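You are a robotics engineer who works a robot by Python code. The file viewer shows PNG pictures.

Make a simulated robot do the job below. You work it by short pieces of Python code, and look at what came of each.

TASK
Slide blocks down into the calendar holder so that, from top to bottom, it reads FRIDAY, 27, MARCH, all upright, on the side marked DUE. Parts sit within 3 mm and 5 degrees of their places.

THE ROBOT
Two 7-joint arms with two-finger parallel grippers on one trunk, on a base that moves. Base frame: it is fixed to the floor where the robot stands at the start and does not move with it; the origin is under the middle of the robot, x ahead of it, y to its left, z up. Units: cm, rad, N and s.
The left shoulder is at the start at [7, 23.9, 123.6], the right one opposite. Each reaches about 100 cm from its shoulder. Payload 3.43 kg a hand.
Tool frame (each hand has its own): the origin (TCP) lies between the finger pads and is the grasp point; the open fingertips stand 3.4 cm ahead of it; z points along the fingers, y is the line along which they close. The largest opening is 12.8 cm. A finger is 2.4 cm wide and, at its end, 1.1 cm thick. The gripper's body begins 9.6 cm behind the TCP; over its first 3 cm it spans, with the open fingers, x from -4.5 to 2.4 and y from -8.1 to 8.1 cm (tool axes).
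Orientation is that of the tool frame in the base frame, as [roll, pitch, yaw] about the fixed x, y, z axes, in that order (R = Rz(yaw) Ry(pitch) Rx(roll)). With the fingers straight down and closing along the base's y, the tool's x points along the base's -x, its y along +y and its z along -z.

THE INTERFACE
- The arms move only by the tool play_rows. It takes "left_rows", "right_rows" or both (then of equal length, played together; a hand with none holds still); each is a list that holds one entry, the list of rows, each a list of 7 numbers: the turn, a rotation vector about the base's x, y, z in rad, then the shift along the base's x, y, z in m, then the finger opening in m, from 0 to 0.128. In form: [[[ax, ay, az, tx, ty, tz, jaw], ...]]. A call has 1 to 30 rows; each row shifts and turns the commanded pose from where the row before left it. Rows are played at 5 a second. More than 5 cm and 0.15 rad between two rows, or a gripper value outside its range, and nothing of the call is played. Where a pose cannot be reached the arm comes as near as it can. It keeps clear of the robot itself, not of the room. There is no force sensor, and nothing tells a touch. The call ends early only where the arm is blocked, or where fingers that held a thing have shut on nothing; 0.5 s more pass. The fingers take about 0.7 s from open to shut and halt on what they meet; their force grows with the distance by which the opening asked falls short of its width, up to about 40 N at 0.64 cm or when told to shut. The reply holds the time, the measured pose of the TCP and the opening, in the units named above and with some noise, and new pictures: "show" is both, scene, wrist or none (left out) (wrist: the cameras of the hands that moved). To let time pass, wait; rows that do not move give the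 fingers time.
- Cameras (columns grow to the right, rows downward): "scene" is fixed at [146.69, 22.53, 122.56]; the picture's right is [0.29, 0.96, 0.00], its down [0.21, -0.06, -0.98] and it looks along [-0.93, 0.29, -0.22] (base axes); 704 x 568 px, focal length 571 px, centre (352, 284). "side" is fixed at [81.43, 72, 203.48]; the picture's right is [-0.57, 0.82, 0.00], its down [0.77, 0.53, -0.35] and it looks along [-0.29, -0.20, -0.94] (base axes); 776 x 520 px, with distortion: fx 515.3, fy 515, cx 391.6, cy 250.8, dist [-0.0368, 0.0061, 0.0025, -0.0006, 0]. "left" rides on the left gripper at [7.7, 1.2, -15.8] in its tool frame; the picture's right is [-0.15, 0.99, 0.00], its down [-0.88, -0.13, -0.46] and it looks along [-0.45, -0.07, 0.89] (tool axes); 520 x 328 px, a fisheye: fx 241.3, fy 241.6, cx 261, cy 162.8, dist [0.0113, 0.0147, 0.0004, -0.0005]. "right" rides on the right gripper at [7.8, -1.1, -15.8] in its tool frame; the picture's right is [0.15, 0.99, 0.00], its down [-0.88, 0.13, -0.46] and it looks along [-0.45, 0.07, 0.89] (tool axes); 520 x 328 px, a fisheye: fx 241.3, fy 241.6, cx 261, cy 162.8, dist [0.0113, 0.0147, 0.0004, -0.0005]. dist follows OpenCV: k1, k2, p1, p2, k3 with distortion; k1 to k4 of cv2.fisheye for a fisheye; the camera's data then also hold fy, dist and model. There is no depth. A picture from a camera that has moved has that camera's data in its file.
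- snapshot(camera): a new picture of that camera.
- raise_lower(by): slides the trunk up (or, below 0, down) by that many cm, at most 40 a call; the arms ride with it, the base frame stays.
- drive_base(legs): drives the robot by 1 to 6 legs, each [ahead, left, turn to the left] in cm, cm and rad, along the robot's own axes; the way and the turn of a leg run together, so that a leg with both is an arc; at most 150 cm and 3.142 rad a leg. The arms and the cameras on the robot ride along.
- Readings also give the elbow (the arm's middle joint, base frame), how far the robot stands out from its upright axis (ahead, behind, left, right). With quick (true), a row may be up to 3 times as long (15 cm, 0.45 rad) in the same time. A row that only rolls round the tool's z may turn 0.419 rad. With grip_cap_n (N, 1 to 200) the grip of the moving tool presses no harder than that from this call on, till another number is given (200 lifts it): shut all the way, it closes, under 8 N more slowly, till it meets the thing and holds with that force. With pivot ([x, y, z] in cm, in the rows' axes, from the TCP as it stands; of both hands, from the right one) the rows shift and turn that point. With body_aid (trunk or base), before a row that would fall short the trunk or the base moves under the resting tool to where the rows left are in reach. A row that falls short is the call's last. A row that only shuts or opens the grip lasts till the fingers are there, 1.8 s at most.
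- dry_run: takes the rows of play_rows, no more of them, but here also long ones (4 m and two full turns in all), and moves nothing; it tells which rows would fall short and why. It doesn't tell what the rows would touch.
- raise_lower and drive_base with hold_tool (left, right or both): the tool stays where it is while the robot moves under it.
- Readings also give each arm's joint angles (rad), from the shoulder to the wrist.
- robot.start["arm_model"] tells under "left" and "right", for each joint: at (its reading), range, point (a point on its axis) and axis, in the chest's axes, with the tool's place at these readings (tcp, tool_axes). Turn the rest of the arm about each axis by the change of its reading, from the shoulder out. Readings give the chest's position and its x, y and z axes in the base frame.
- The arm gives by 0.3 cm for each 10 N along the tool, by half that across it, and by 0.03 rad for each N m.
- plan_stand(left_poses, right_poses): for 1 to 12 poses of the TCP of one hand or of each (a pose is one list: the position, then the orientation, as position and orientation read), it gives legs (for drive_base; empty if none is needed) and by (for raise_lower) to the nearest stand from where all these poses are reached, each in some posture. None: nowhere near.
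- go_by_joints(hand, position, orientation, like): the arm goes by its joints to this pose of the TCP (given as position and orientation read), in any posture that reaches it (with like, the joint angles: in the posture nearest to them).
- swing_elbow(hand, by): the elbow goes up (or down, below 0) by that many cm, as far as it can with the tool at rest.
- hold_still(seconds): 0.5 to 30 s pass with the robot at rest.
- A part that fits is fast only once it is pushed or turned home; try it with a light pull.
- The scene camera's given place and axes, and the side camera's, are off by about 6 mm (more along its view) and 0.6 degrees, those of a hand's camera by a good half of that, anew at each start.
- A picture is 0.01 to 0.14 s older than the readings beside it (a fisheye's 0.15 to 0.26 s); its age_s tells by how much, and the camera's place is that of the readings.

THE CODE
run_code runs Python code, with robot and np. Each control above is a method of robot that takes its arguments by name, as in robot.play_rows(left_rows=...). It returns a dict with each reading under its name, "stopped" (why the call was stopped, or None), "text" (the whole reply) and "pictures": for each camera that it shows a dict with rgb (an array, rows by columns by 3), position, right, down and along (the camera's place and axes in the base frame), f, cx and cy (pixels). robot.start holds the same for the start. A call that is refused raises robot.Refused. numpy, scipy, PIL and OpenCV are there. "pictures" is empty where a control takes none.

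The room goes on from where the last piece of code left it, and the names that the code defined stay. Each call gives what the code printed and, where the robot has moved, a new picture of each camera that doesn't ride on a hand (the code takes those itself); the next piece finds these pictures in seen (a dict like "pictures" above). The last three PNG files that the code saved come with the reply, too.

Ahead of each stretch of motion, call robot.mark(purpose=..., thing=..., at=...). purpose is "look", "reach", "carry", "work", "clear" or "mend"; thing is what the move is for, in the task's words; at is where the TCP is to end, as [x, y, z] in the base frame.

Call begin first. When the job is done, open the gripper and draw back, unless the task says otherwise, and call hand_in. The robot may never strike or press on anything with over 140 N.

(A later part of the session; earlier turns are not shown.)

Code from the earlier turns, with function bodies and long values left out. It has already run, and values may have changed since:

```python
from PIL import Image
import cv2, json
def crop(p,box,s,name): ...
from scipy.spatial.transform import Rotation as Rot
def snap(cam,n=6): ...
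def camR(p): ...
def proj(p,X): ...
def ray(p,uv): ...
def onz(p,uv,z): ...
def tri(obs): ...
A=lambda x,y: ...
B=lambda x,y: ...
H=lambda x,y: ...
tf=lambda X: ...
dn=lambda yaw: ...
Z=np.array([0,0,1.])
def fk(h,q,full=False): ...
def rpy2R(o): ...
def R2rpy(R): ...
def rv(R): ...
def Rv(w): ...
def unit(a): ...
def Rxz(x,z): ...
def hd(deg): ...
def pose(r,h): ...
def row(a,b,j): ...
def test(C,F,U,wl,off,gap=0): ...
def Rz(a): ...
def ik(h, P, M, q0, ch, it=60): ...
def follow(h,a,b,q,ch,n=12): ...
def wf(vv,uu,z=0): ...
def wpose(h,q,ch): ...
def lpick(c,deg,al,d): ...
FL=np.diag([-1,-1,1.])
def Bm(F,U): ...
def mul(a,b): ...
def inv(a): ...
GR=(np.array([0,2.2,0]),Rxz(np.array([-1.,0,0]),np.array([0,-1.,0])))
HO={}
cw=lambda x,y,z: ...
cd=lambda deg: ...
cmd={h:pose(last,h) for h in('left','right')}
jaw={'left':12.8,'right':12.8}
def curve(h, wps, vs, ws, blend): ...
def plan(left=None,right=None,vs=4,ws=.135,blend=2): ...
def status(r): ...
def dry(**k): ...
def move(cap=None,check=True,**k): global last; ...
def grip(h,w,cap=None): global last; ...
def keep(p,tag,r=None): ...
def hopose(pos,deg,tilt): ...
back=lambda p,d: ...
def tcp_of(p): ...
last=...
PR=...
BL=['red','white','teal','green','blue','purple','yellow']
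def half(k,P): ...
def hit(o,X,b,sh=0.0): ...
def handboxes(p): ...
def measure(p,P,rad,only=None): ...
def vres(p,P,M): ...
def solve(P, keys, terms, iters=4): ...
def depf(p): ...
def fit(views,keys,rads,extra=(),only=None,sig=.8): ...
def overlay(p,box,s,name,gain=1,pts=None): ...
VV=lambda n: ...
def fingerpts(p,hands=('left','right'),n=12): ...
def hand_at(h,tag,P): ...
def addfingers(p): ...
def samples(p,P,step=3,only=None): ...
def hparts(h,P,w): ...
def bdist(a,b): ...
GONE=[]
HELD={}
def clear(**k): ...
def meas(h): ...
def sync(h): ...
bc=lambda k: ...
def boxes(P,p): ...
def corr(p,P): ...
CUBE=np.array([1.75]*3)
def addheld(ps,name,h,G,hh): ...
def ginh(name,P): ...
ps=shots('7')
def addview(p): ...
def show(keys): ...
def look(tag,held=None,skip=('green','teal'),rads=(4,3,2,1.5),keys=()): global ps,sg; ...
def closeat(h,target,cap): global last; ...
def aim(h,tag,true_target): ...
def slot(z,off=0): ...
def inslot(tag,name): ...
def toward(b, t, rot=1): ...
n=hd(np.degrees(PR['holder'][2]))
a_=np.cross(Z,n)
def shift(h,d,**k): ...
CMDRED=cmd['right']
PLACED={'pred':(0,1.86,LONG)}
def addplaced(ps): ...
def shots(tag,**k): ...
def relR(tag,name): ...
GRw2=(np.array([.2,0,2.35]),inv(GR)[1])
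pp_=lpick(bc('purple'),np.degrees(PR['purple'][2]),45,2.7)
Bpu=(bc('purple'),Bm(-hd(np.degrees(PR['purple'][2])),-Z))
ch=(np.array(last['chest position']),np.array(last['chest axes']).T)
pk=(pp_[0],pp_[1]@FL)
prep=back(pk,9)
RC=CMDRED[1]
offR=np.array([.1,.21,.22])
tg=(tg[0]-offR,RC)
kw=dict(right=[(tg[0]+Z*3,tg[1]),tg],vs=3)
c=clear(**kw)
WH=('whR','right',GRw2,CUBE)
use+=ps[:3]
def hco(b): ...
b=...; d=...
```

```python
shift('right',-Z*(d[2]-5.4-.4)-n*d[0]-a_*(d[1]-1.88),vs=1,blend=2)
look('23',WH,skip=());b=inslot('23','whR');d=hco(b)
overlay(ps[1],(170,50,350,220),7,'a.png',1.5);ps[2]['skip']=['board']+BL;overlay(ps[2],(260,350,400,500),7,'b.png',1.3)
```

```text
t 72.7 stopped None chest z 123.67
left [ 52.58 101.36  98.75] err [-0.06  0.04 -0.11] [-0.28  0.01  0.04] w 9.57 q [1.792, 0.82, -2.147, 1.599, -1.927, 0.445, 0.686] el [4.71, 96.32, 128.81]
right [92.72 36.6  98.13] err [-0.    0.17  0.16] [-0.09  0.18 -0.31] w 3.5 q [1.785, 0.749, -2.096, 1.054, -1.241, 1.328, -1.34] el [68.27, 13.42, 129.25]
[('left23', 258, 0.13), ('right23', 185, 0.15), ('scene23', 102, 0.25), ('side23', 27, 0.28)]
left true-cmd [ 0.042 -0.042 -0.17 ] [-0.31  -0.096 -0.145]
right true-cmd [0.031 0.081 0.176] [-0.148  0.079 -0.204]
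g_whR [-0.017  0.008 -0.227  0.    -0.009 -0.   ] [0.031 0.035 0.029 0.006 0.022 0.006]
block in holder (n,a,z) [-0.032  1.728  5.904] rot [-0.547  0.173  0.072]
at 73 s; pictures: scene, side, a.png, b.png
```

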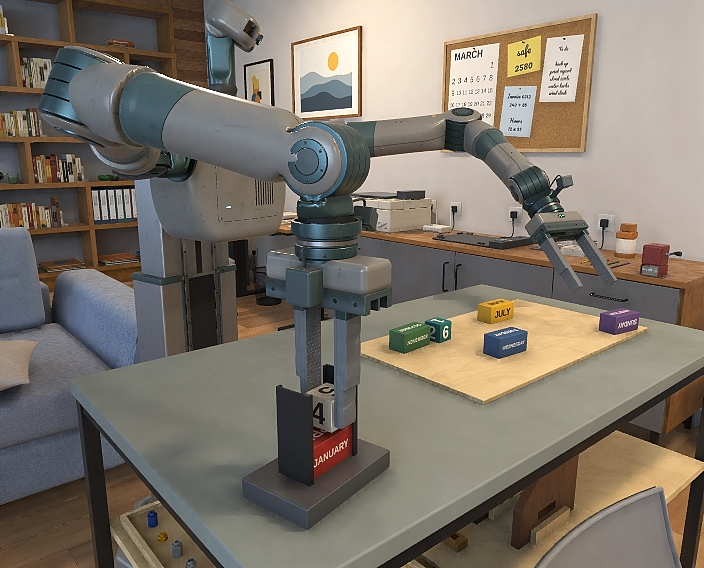

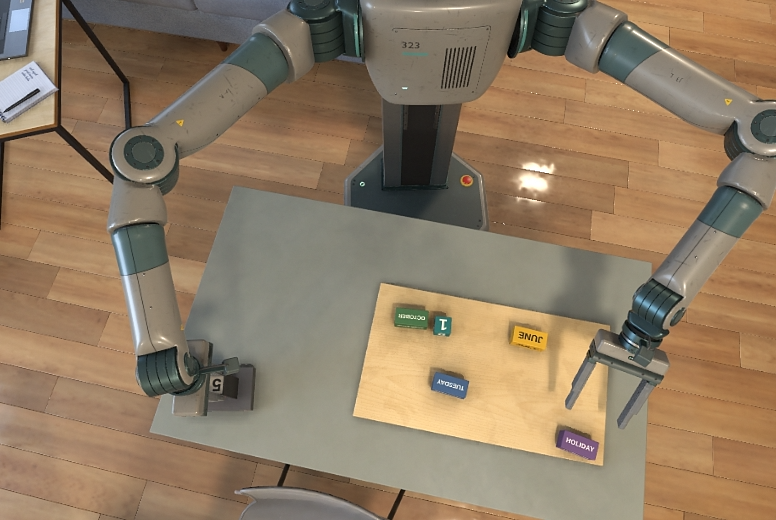

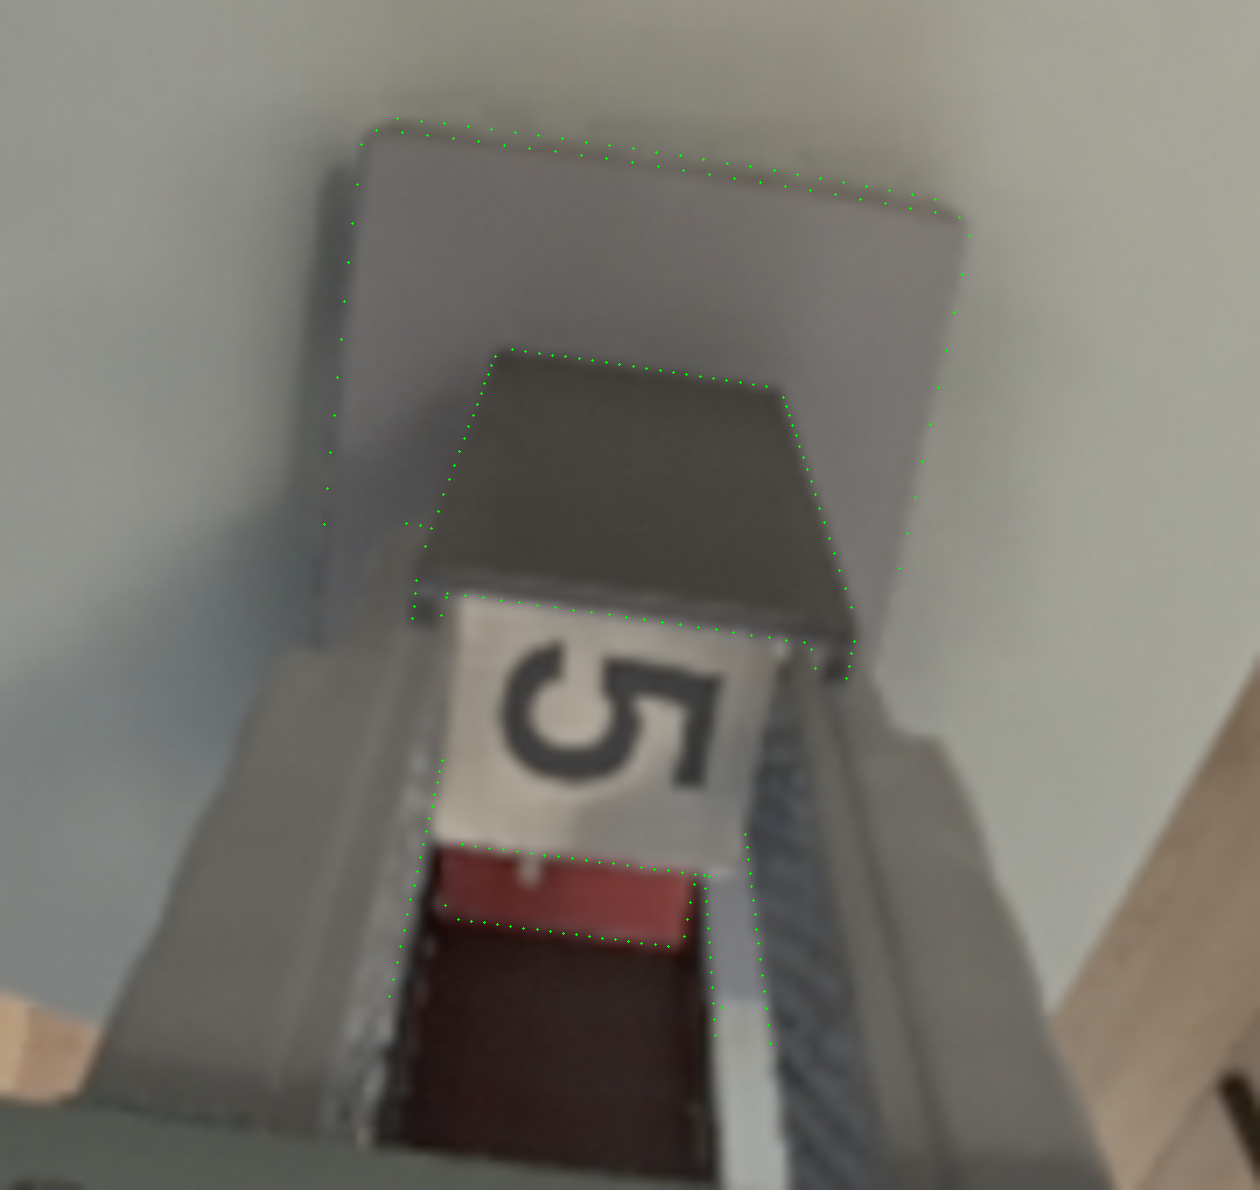

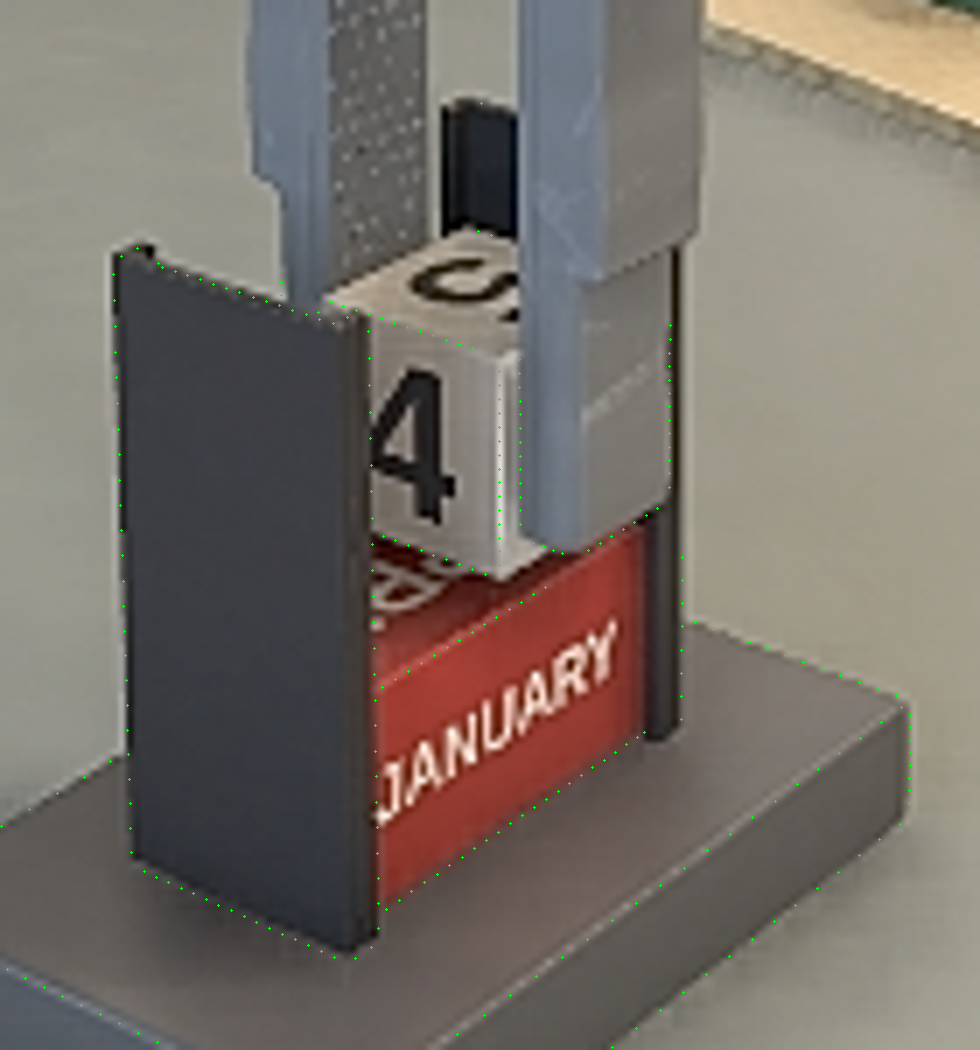

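```python
c0=cmd['right']
move(right=[(c0[0]+a_*.2-Z*.12,c0[1]),(c0[0]+a_*.2-Z*.42,c0[1])],vs=.2,blend=1)
look('24',WH,skip=());b=inslot('24','whR');d=hco(b)
overlay(ps[1],(170,50,350,220),7,'a.png',1.5);ps[2]['skip']=['board']+BL;overlay(ps[2],(230,350,400,540),6,'b.png',1.3)
```

```text
t 73.8 stopped None chest z 123.67
left [ 52.61 101.33  98.76] err [-0.03  0.01 -0.1 ] [-0.28  0.01  0.04] w 9.57 q [1.792, 0.82, -2.147, 1.599, -1.927, 0.445, 0.686] el [4.71, 96.32, 128.81]
right [92.72 36.53 97.72] err [ 0.11 -0.06  0.17] [-0.12  0.02 -0.54] w 3.5 q [1.782, 0.75, -2.096, 1.059, -1.244, 1.319, -1.332] el [68.5, 13.44, 129.09]
[('left24', 261, 0.11), ('right24', 190, 0.14), ('scene24', 88, 0.2), ('side24', 27, 0.23)]
left true-cmd [ 0.072 -0.073 -0.142] [-0.306 -0.096 -0.161]
right true-cmd [ 0.075 -0.01   0.187] [-0.048 -0.044 -0.36 ]
g_whR [-0.001 -0.002 -0.292 -0.    -0.009  0.   ] [0.033 0.039 0.028 0.006 0.025 0.006]
block in holder (n,a,z) [-0.053  1.845  5.56 ] rot [-0.552 -0.012 -0.119]
at 74 s; pictures: scene, side, a.png, b.png
```

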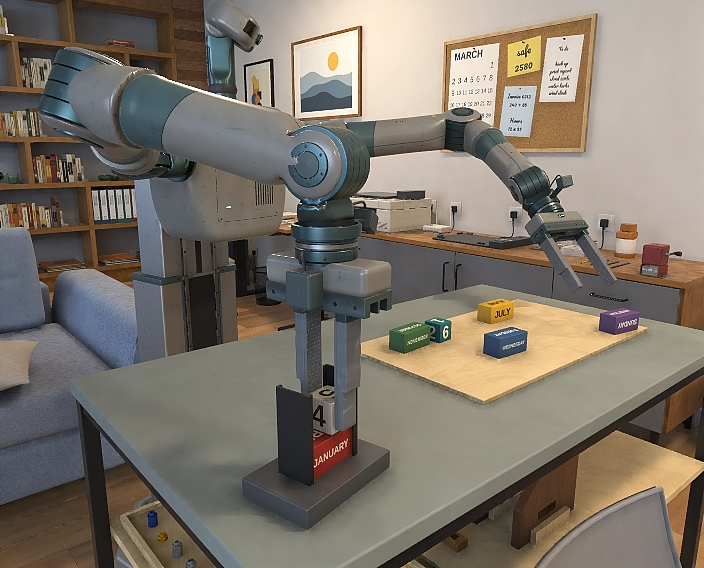

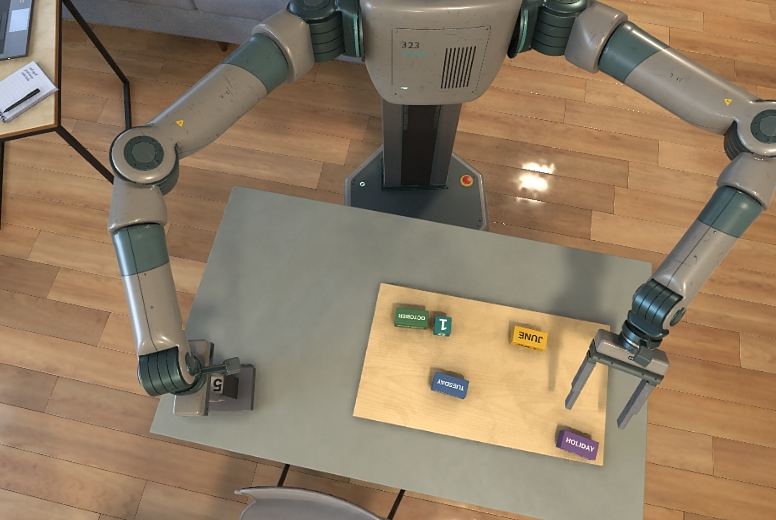

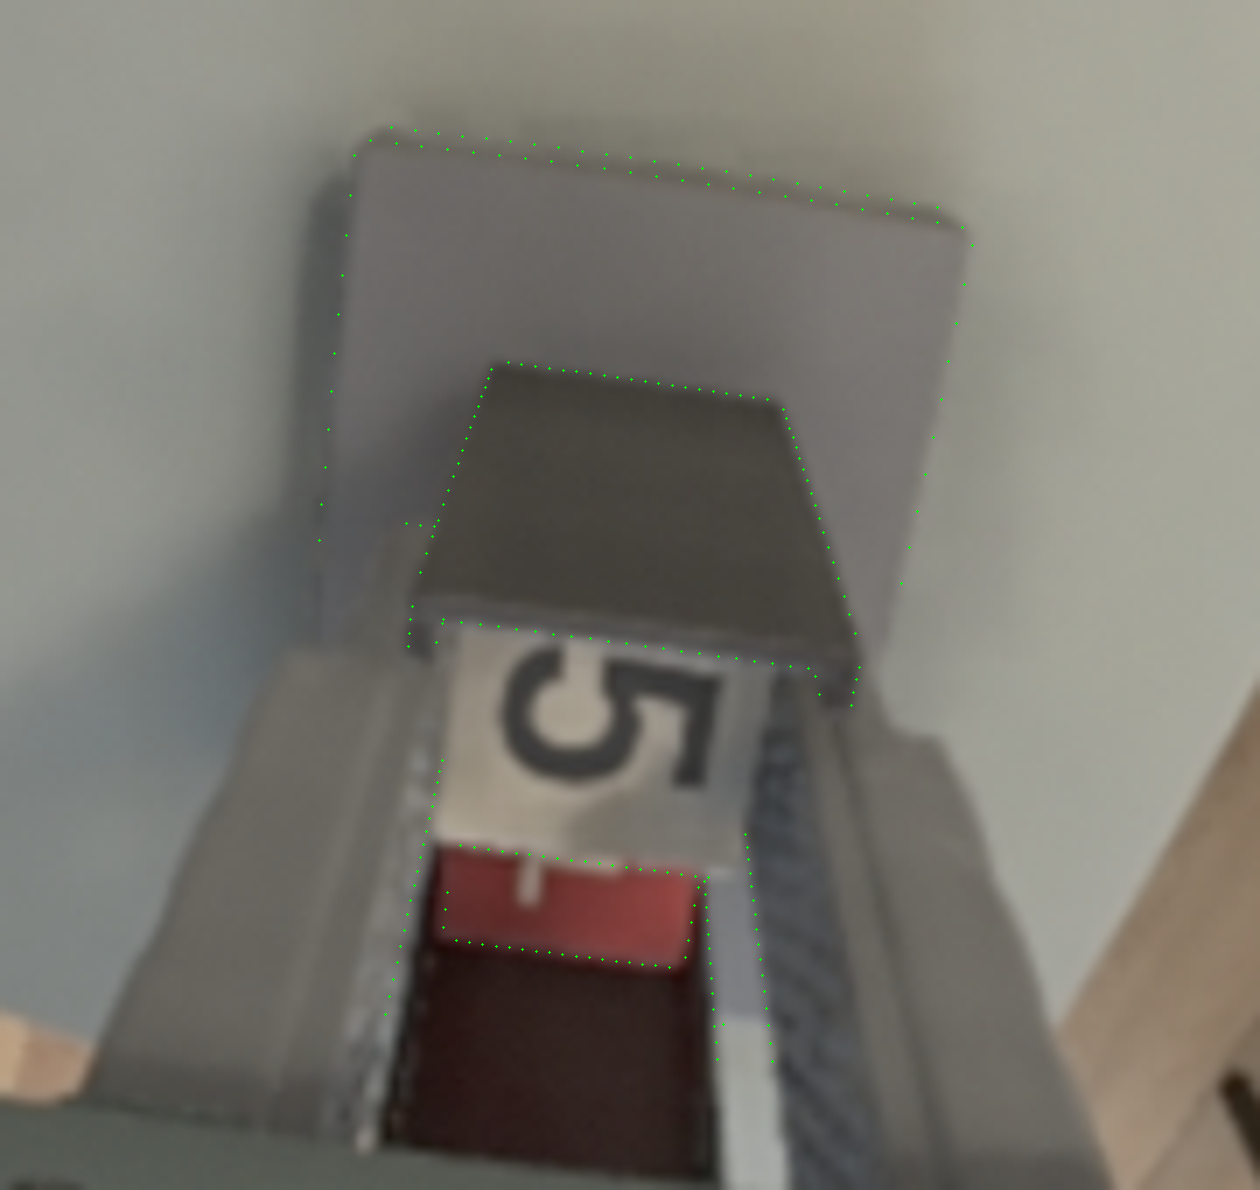

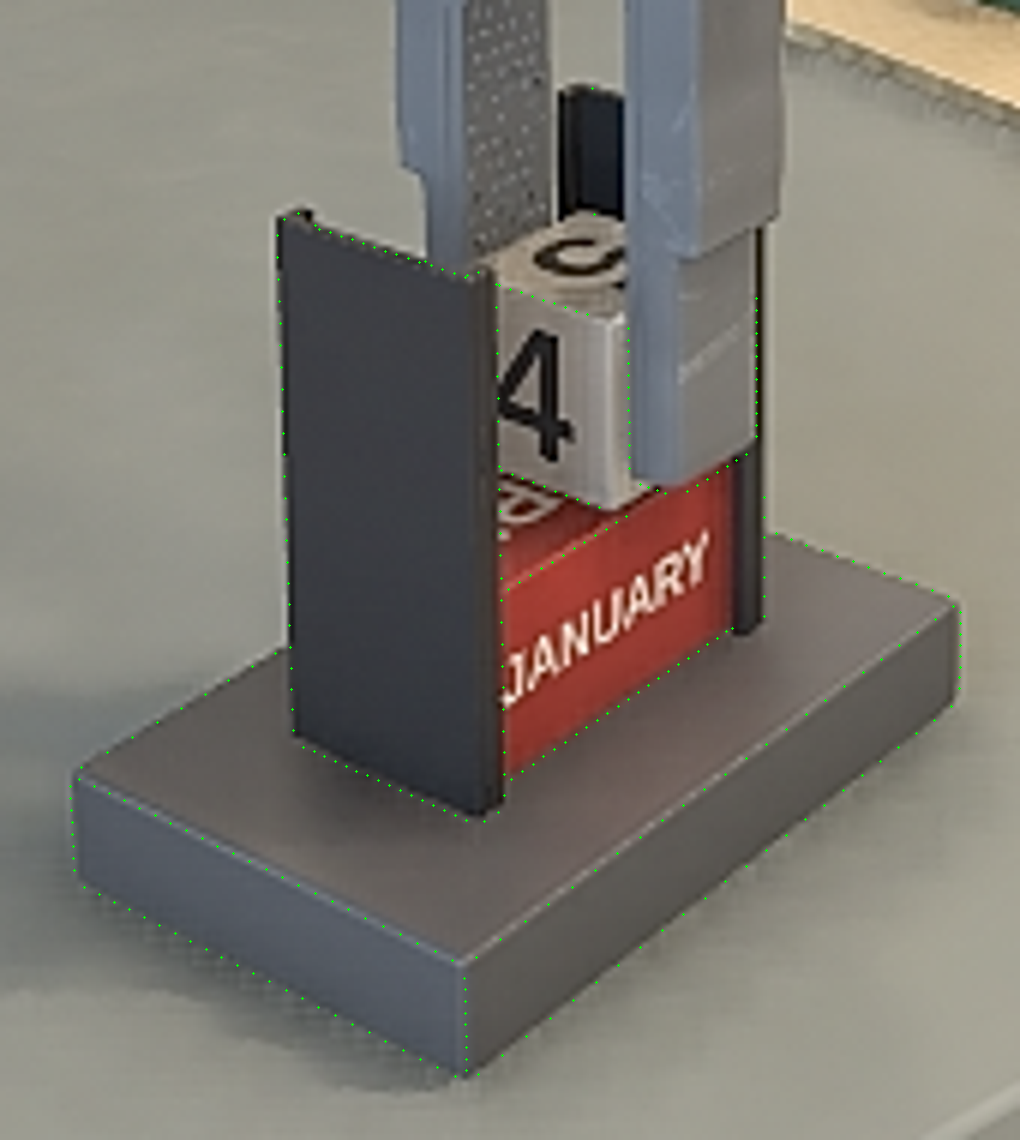

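```python
c0=cmd['right'];CMDWH=c0
last=robot.play_rows(right_rows=[[[0,0,0,0,0,-.0013,0],[0,0,0,0,0,0,0],[0,0,0,0,0,0,0],[0,0,0,0,0,0,.06]]]);cmd['right']=(c0[0]-Z*.13,c0[1]);jaw['right']=6.0;status(last)
del HELD['right'];PLACED['pwh']=(1.87,5.4,CUBE)
GRt=(np.array([-.25,2.3,0]),GR[1]);Bt=(bc('teal'),Bm(-hd(np.degrees(PR['teal'][2])),Z));pt=mul(Bt,GRt);pret=back(pt,6.5)
up=(cmd['right'][0]+Z*9-a_*.15,c0[1])
kw=dict(right=[(cmd['right'][0]+Z*1.0-a_*.15,c0[1]),up,(pret[0]-offR+Z*3,pret[1]),(pret[0]-offR,pret[1])],vs=3.2)
c=clear(**kw);print(c)
robot.mark(purpose='reach',thing='digit block 7',at=pt[0].tolist())
move(**kw)
look('25',skip=(),keys=['teal']);show(['teal'])
ps[2]['skip']=['board']+BL;ps[3]['skip']=['board']+BL
sg=fit(ps[2:4],['s_pwh','s_pred'],[2,1.5]);show(['s_pwh','s_pred'])
overlay(ps[1],(0,0,520,328),2.8,'a.png');overlay(ps[2],(230,350,400,540),6,'b.png',1.3);overlay(ps[3],(170,350,270,425),11,'c.png',1.3)
```

```text
t 74.9 stopped None chest z 123.66
left [ 52.58 101.51  98.61] err [-0.06  0.19 -0.25] [-0.28  0.01  0.04] w 9.57 q [1.792, 0.82, -2.147, 1.599, -1.925, 0.445, 0.684] el [4.71, 96.32, 128.81]
right [92.51 36.78 97.47] err [-0.1   0.19  0.05] [-0.14  0.15 -0.54] w 6.01 q [1.777, 0.749, -2.096, 1.061, -1.244, 1.316, -1.328] el [68.65, 13.28, 128.97]
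(21, [(('Rtip', 'lip11'), (0.9, 0)), (('Rfing', 'lip11'), (0.9, 0)), (('Rtip', 'lip1-1'), (1.11, 0)), (('Rfing', 'lip1-1'), (1.11, 0)), (('Rtip', 'wall1'), (1.19, 0)), (('Rfing', 'wall1'), (1.19, 0))])
t 80.2 stopped None chest z 123.77
left [ 52.54 101.56  98.61] err [-0.1   0.24 -0.25] [-0.36 -0.01 -0.05] w 9.57 q [1.792, 0.819, -2.145, 1.599, -1.929, 0.445, 0.688] el [4.71, 96.32, 128.81]
right [55.21 67.25 99.44] err [-0.12  0.09  0.27] [-0.3   0.07 -0.15] w 6.01 q [1.89, 0.18, -2.056, 1.576, -1.234, 1.168, -0.175] el [61.67, 36.14, 135.58]
[('left25', 257, 0.11), ('right25', 266, 0.11), ('scene25', 123, 0.34), ('side25', 69, 0.18)]
left true-cmd [-0.014  0.085 -0.205] [-0.456 -0.078 -0.194]
right true-cmd [-0.12   0.08   0.207] [-0.24  -0.055 -0.14 ]
teal [55.562 67.123  0.498] [0.026 0.033 0.015]
[('scene25', 421, 0.13), ('side25', 211, 0.19)]
s_pwh [-0.059  1.843  5.47   0.006] [0.052 0.058 0.037 0.02 ]
s_pred [-0.021 -0.056  1.962  0.011] [0.047 0.065 0.055 0.016]
at 80 s; pictures: scene, side, a.png, b.png, c.png
```

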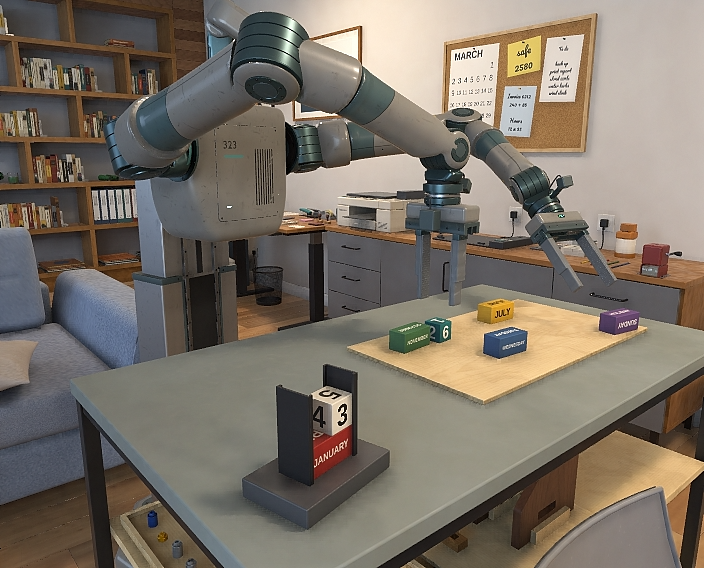

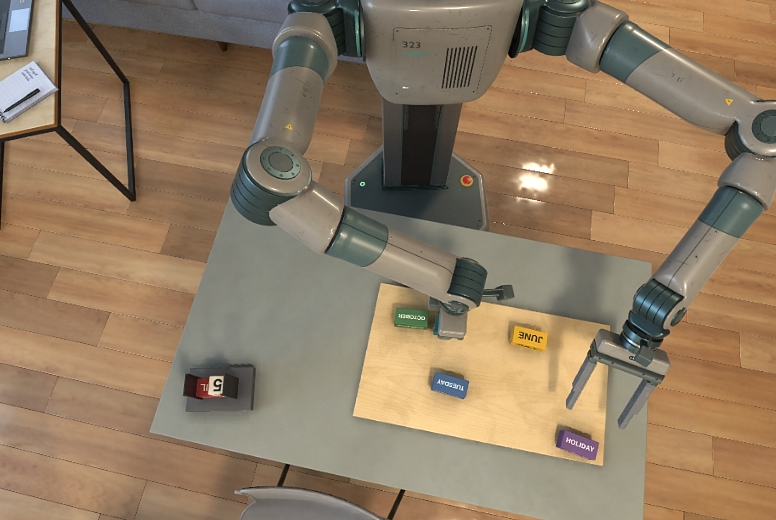

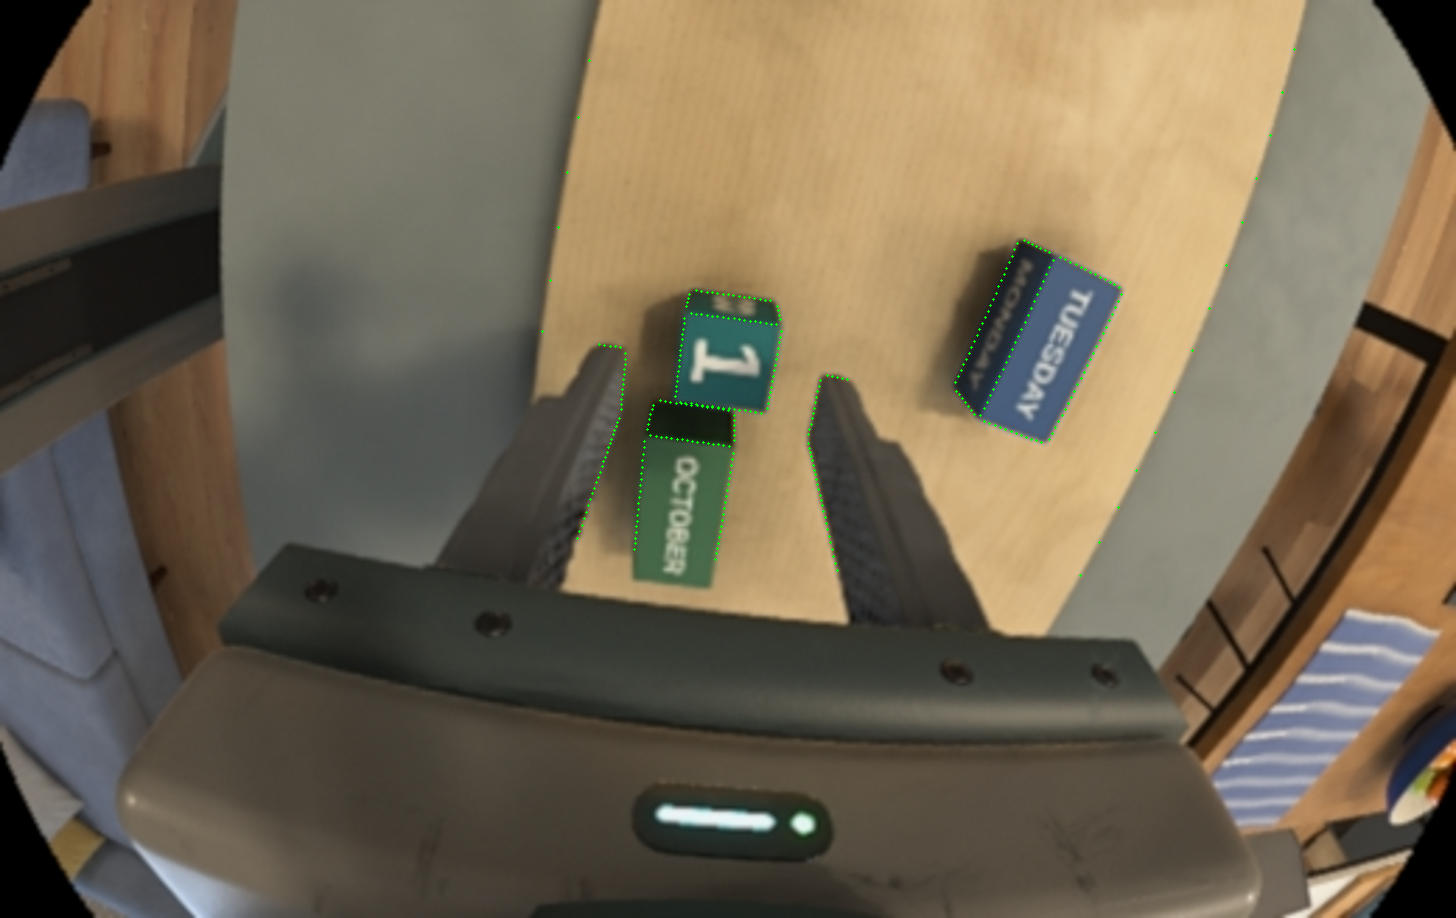

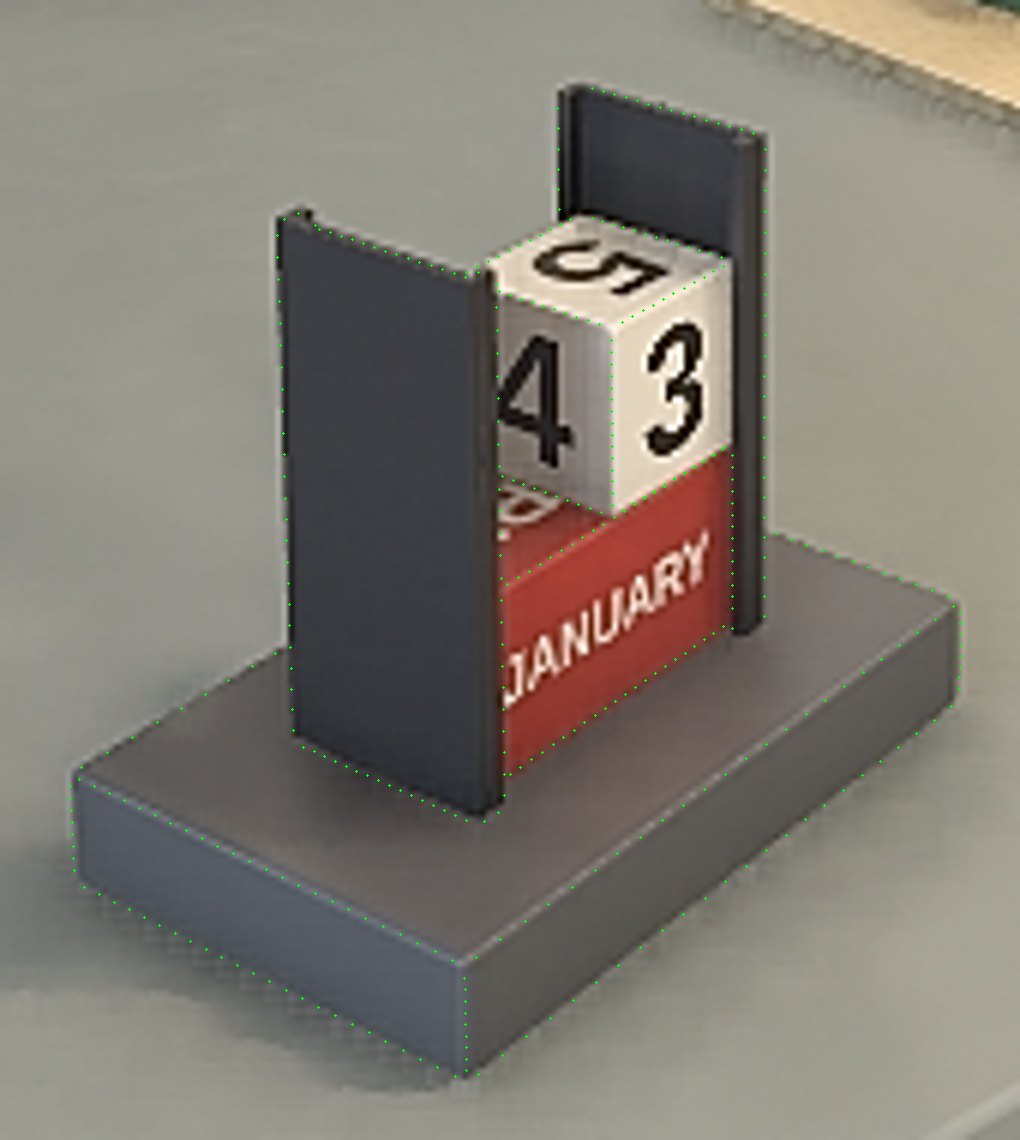

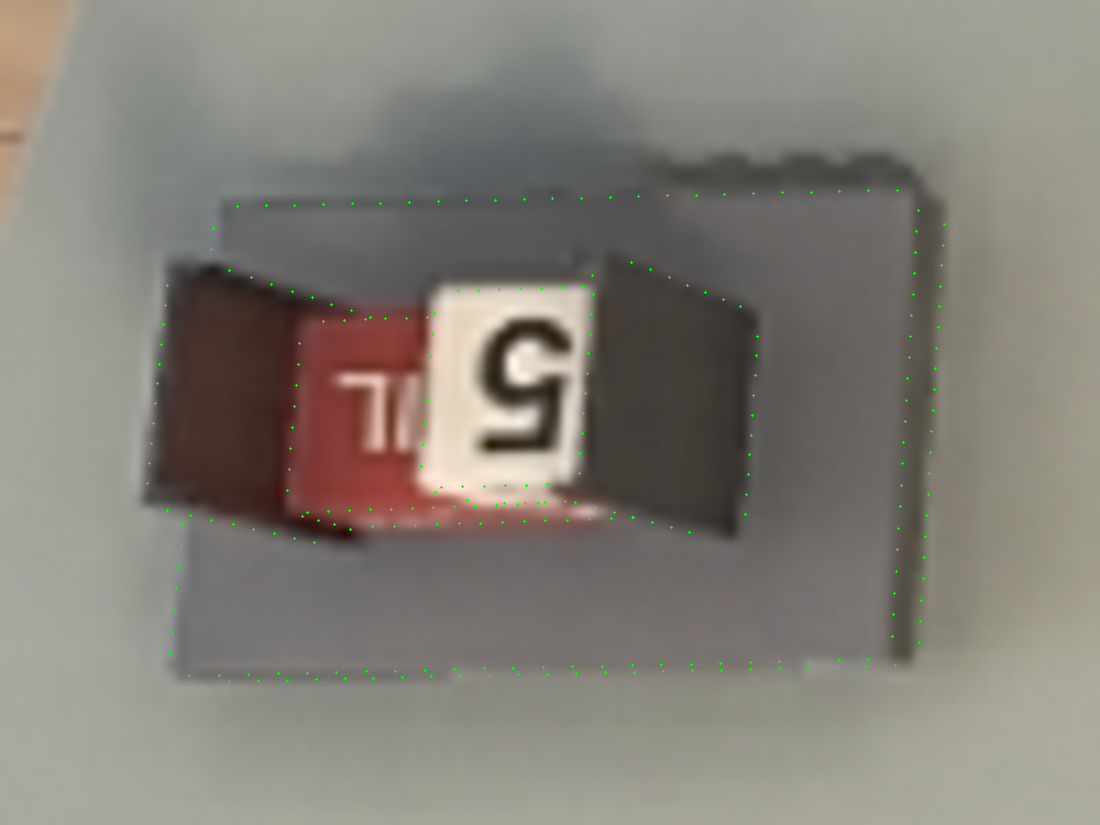

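```python
use+=ps
def rect(p,c,W,U,w,h,s=40,gain=1.5):
    xs,ys=np.meshgrid(np.linspace(-w/2,w/2,int(w*s)),np.linspace(h/2,-h/2,int(h*s)))
    uv=proj(corr(p,PR),c+np.outer(xs.ravel(),W)+np.outer(ys.ravel(),U))-.5
    im=cv2.remap(p['f32'],uv[:,0].reshape(xs.shape).astype(np.float32),uv[:,1].reshape(xs.shape).astype(np.float32),cv2.INTER_CUBIC)
    return (255*(np.clip(im,0,255)/255)**(1/gain)).astype(np.uint8)
F=-hd(np.degrees(PR['teal_0'][2]));c=np.r_[PR['teal_0'][:2],bc('teal')[2]]+F*1.76
Image.fromarray(np.hstack([rect(VV(k),c,np.cross(Z,F),Z,5,5,60) for k in('right0','right1','left0','left1')])).save('a.png')
```

```text
at 80 s; pictures: a.png
```

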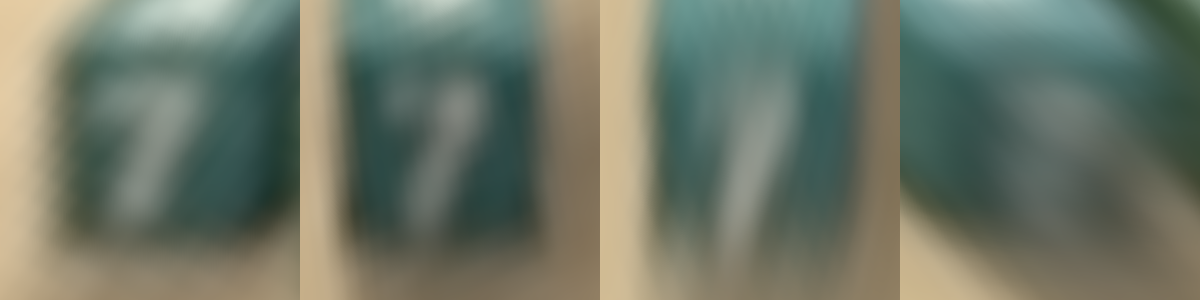

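```python
Bt=(bc('teal'),Bm(-hd(np.degrees(PR['teal'][2])),Z));pt=mul(Bt,GRt);t=aim('right','25',pt)
print(clear(right=[t],vs=1.5))
move(right=[t],vs=1.5)
look('26',skip=());rel=mul(inv(hand_at('right','26',PR)),Bt);print(rel[0],np.degrees(rv(rel[1]@GR[1])))
assert abs(rel[0][0]+.25)<.18 and abs(rel[0][1])<.4 and abs(rel[0][2]-2.3)<.3
grip('right',0,20);assert 3.2<last['right_width']<3.7
Gt=(rel[0]*[1,0,1],inv(GR)[1]);GONE.append('teal');HELD['right']=(Gt,CUBE,3.53);TE=('teR','right',Gt,CUBE)
offR=np.array([0,.25,.25]);tg=(mul(slot(9.65+1.76+1.0,-1.8),inv(Gt))[0]-offR,CMDWH[1])
kw=dict(right=[(cmd['right'][0]+Z*7,cmd['right'][1]),(tg[0]+Z*3+a_*9,tg[1]),(tg[0]+Z*2.5,tg[1]),tg],vs=3.2)
c=clear(**kw);print(c)
robot.mark(purpose='carry',thing='digit block 7',at=mul(slot(5.4,-1.83),inv(Gt))[0].tolist())
move(**kw)
look('27',TE,skip=());b=inslot('27','teR')
overlay(ps[1],(130,20,380,250),5,'a.png',1.5);overlay(ps[2],(240,300,400,460),7,'b.png',1.3)
```

```text
(7, [(('Rtip', 'board'), (0.44, 6)), (('Rtip', 'teal'), (1.17, 6)), (('Rtip', 'table'), (1.17, 6)), (('Rfing', 'teal'), (1.22, 6)), (('Rtip', 'green'), (2.23, 6)), (('Rfing', 'green'), (2.25, 6))])
t 82.0 stopped None chest z 123.77
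left [ 52.53 101.49  98.68] err [-0.11  0.17 -0.18] [-0.36 -0.01 -0.05] w 9.57 q [1.792, 0.82, -2.145, 1.599, -1.929, 0.445, 0.688] el [4.71, 96.32, 128.81]
right [55.45 67.33 92.87] err [-0.11  0.07  0.19] [-0.22 -0.08 -0.42] w 6.01 q [1.792, 0.164, -2.101, 1.559, -1.323, 1.091, -0.15] el [62.18, 36.97, 131.65]
[('left26', 272, 0.11), ('right26', 275, 0.12), ('scene26', 126, 0.09), ('side26', 69, 0.17)]
left true-cmd [ 0.     0.071 -0.209] [-0.431 -0.083 -0.181]
right true-cmd [-0.009 -0.079  0.238] [-0.256 -0.361 -0.447]
[-0.052 -0.032  2.331] [ 0.262  0.161 -0.306]
Traceback (most recent call last):
  File "code40", line 6, in <module>
    assert abs(rel[0][0]+.25)<.18 and abs(rel[0][1])<.4 and abs(rel[0][2]-2.3)<.3
           ^^^^^^^^^^^^^^^^^^^^^^^^^^^^^^^^^^^^^^^^^^^^^^^^^^^^^^^^^^^^^^^^^^^^^^
AssertionError
at 82 s; pictures: scene, side
```

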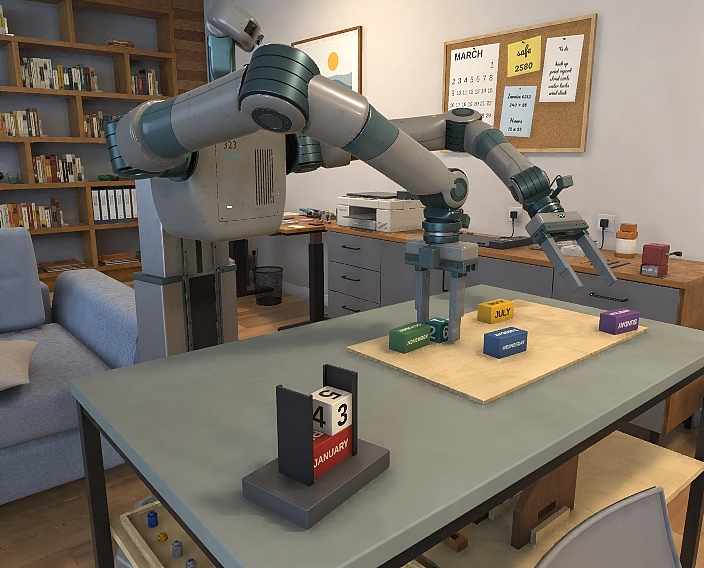

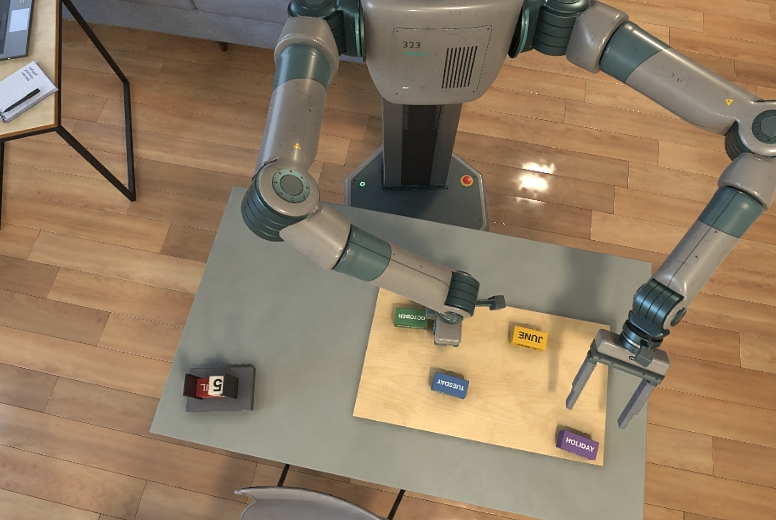

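```python
closeat('right',(cmd['right'][0]+cmd['right'][1][:,0]*.22,cmd['right'][1]),20);assert 3.2<last['right_width']<3.7
Gt=(np.array([-.25,0,2.33]),inv(GR)[1]);GONE.append('teal');HELD['right']=(Gt,CUBE,3.53);TE=('teR','right',Gt,CUBE)
offR=np.array([0,.25,.25]);tg=(mul(slot(9.65+1.76+1.0,-1.8),inv(Gt))[0]-offR,CMDWH[1])
kw=dict(right=[(cmd['right'][0]+Z*7,cmd['right'][1]),(tg[0]+Z*3+a_*9,tg[1]),(tg[0]+Z*2.5,tg[1]),tg],vs=3.2)
c=clear(**kw);print(c)
robot.mark(purpose='carry',thing='digit block 7',at=mul(slot(5.4,-1.83),inv(Gt))[0].tolist())
move(**kw)
look('27',TE,skip=());b=inslot('27','teR')
overlay(ps[1],(130,20,380,250),5,'a.png',1.5);overlay(ps[2],(240,300,400,460),7,'b.png',1.3)
```

```text
t 83.8 stopped None chest z 123.77
left [ 52.54 101.5   98.67] err [-0.1   0.18 -0.19] [-0.36 -0.01 -0.05] w 9.57 q [1.792, 0.819, -2.145, 1.599, -1.929, 0.445, 0.688] el [4.71, 96.32, 128.81]
right [55.63 67.49 92.89] err [0.17 0.03 0.21] [-0.33 -0.   -0.59] w 3.53 q [1.791, 0.159, -2.098, 1.55, -1.319, 1.096, -0.152] el [62.03, 37.36, 131.34]
(22, [(('Rload', 'board'), (0.55, 0)), (('Rload', 'lip-1-1'), (0.85, 21)), (('Rload', 'wall-1'), (0.85, 21)), (('Rload', 'lip-11'), (0.89, 21)), (('Rtip', 'board'), (1.24, 0)), (('Rload', 'table'), (1.29, 0)), (('Rtip', 'lip-11'), (1.57, 21)), (('Rtip', 'lip-1-1'), (1.57, 21)), (('Rload', 'green'), (1.65, 0))])
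t 89.0 stopped None chest z 123.61
left [ 52.65 101.43  98.81] err [ 0.01  0.11 -0.05] [-0.28  0.01  0.04] w 9.57 q [1.792, 0.82, -2.147, 1.597, -1.927, 0.443, 0.684] el [4.71, 96.32, 128.81]
right [ 94.74  33.71 104.67] err [ 0.13 -0.06  0.06] [-0.1   0.1  -0.54] w 3.53 q [1.859, 0.768, -2.063, 0.974, -1.237, 1.454, -1.424] el [68.04, 12.3, 131.72]
[('left27', 232, 0.12), ('right27', 204, 0.14), ('scene27', 195, 0.1), ('side27', 55, 0.23)]
left true-cmd [ 0.069 -0.054 -0.08 ] [-0.337  0.029 -0.16 ]
right true-cmd [ 0.096 -0.067  0.066] [-0.183  0.067 -0.489]
g_teR [ 0.013 -0.019 -0.121 -0.    -0.007 -0.   ] [0.017 0.025 0.021 0.006 0.012 0.005]
block in holder (n,a,z) [-0.136 -2.102 12.347] rot [-0.503  0.163 -0.217]
at 89 s; pictures: scene, side, a.png, b.png
```

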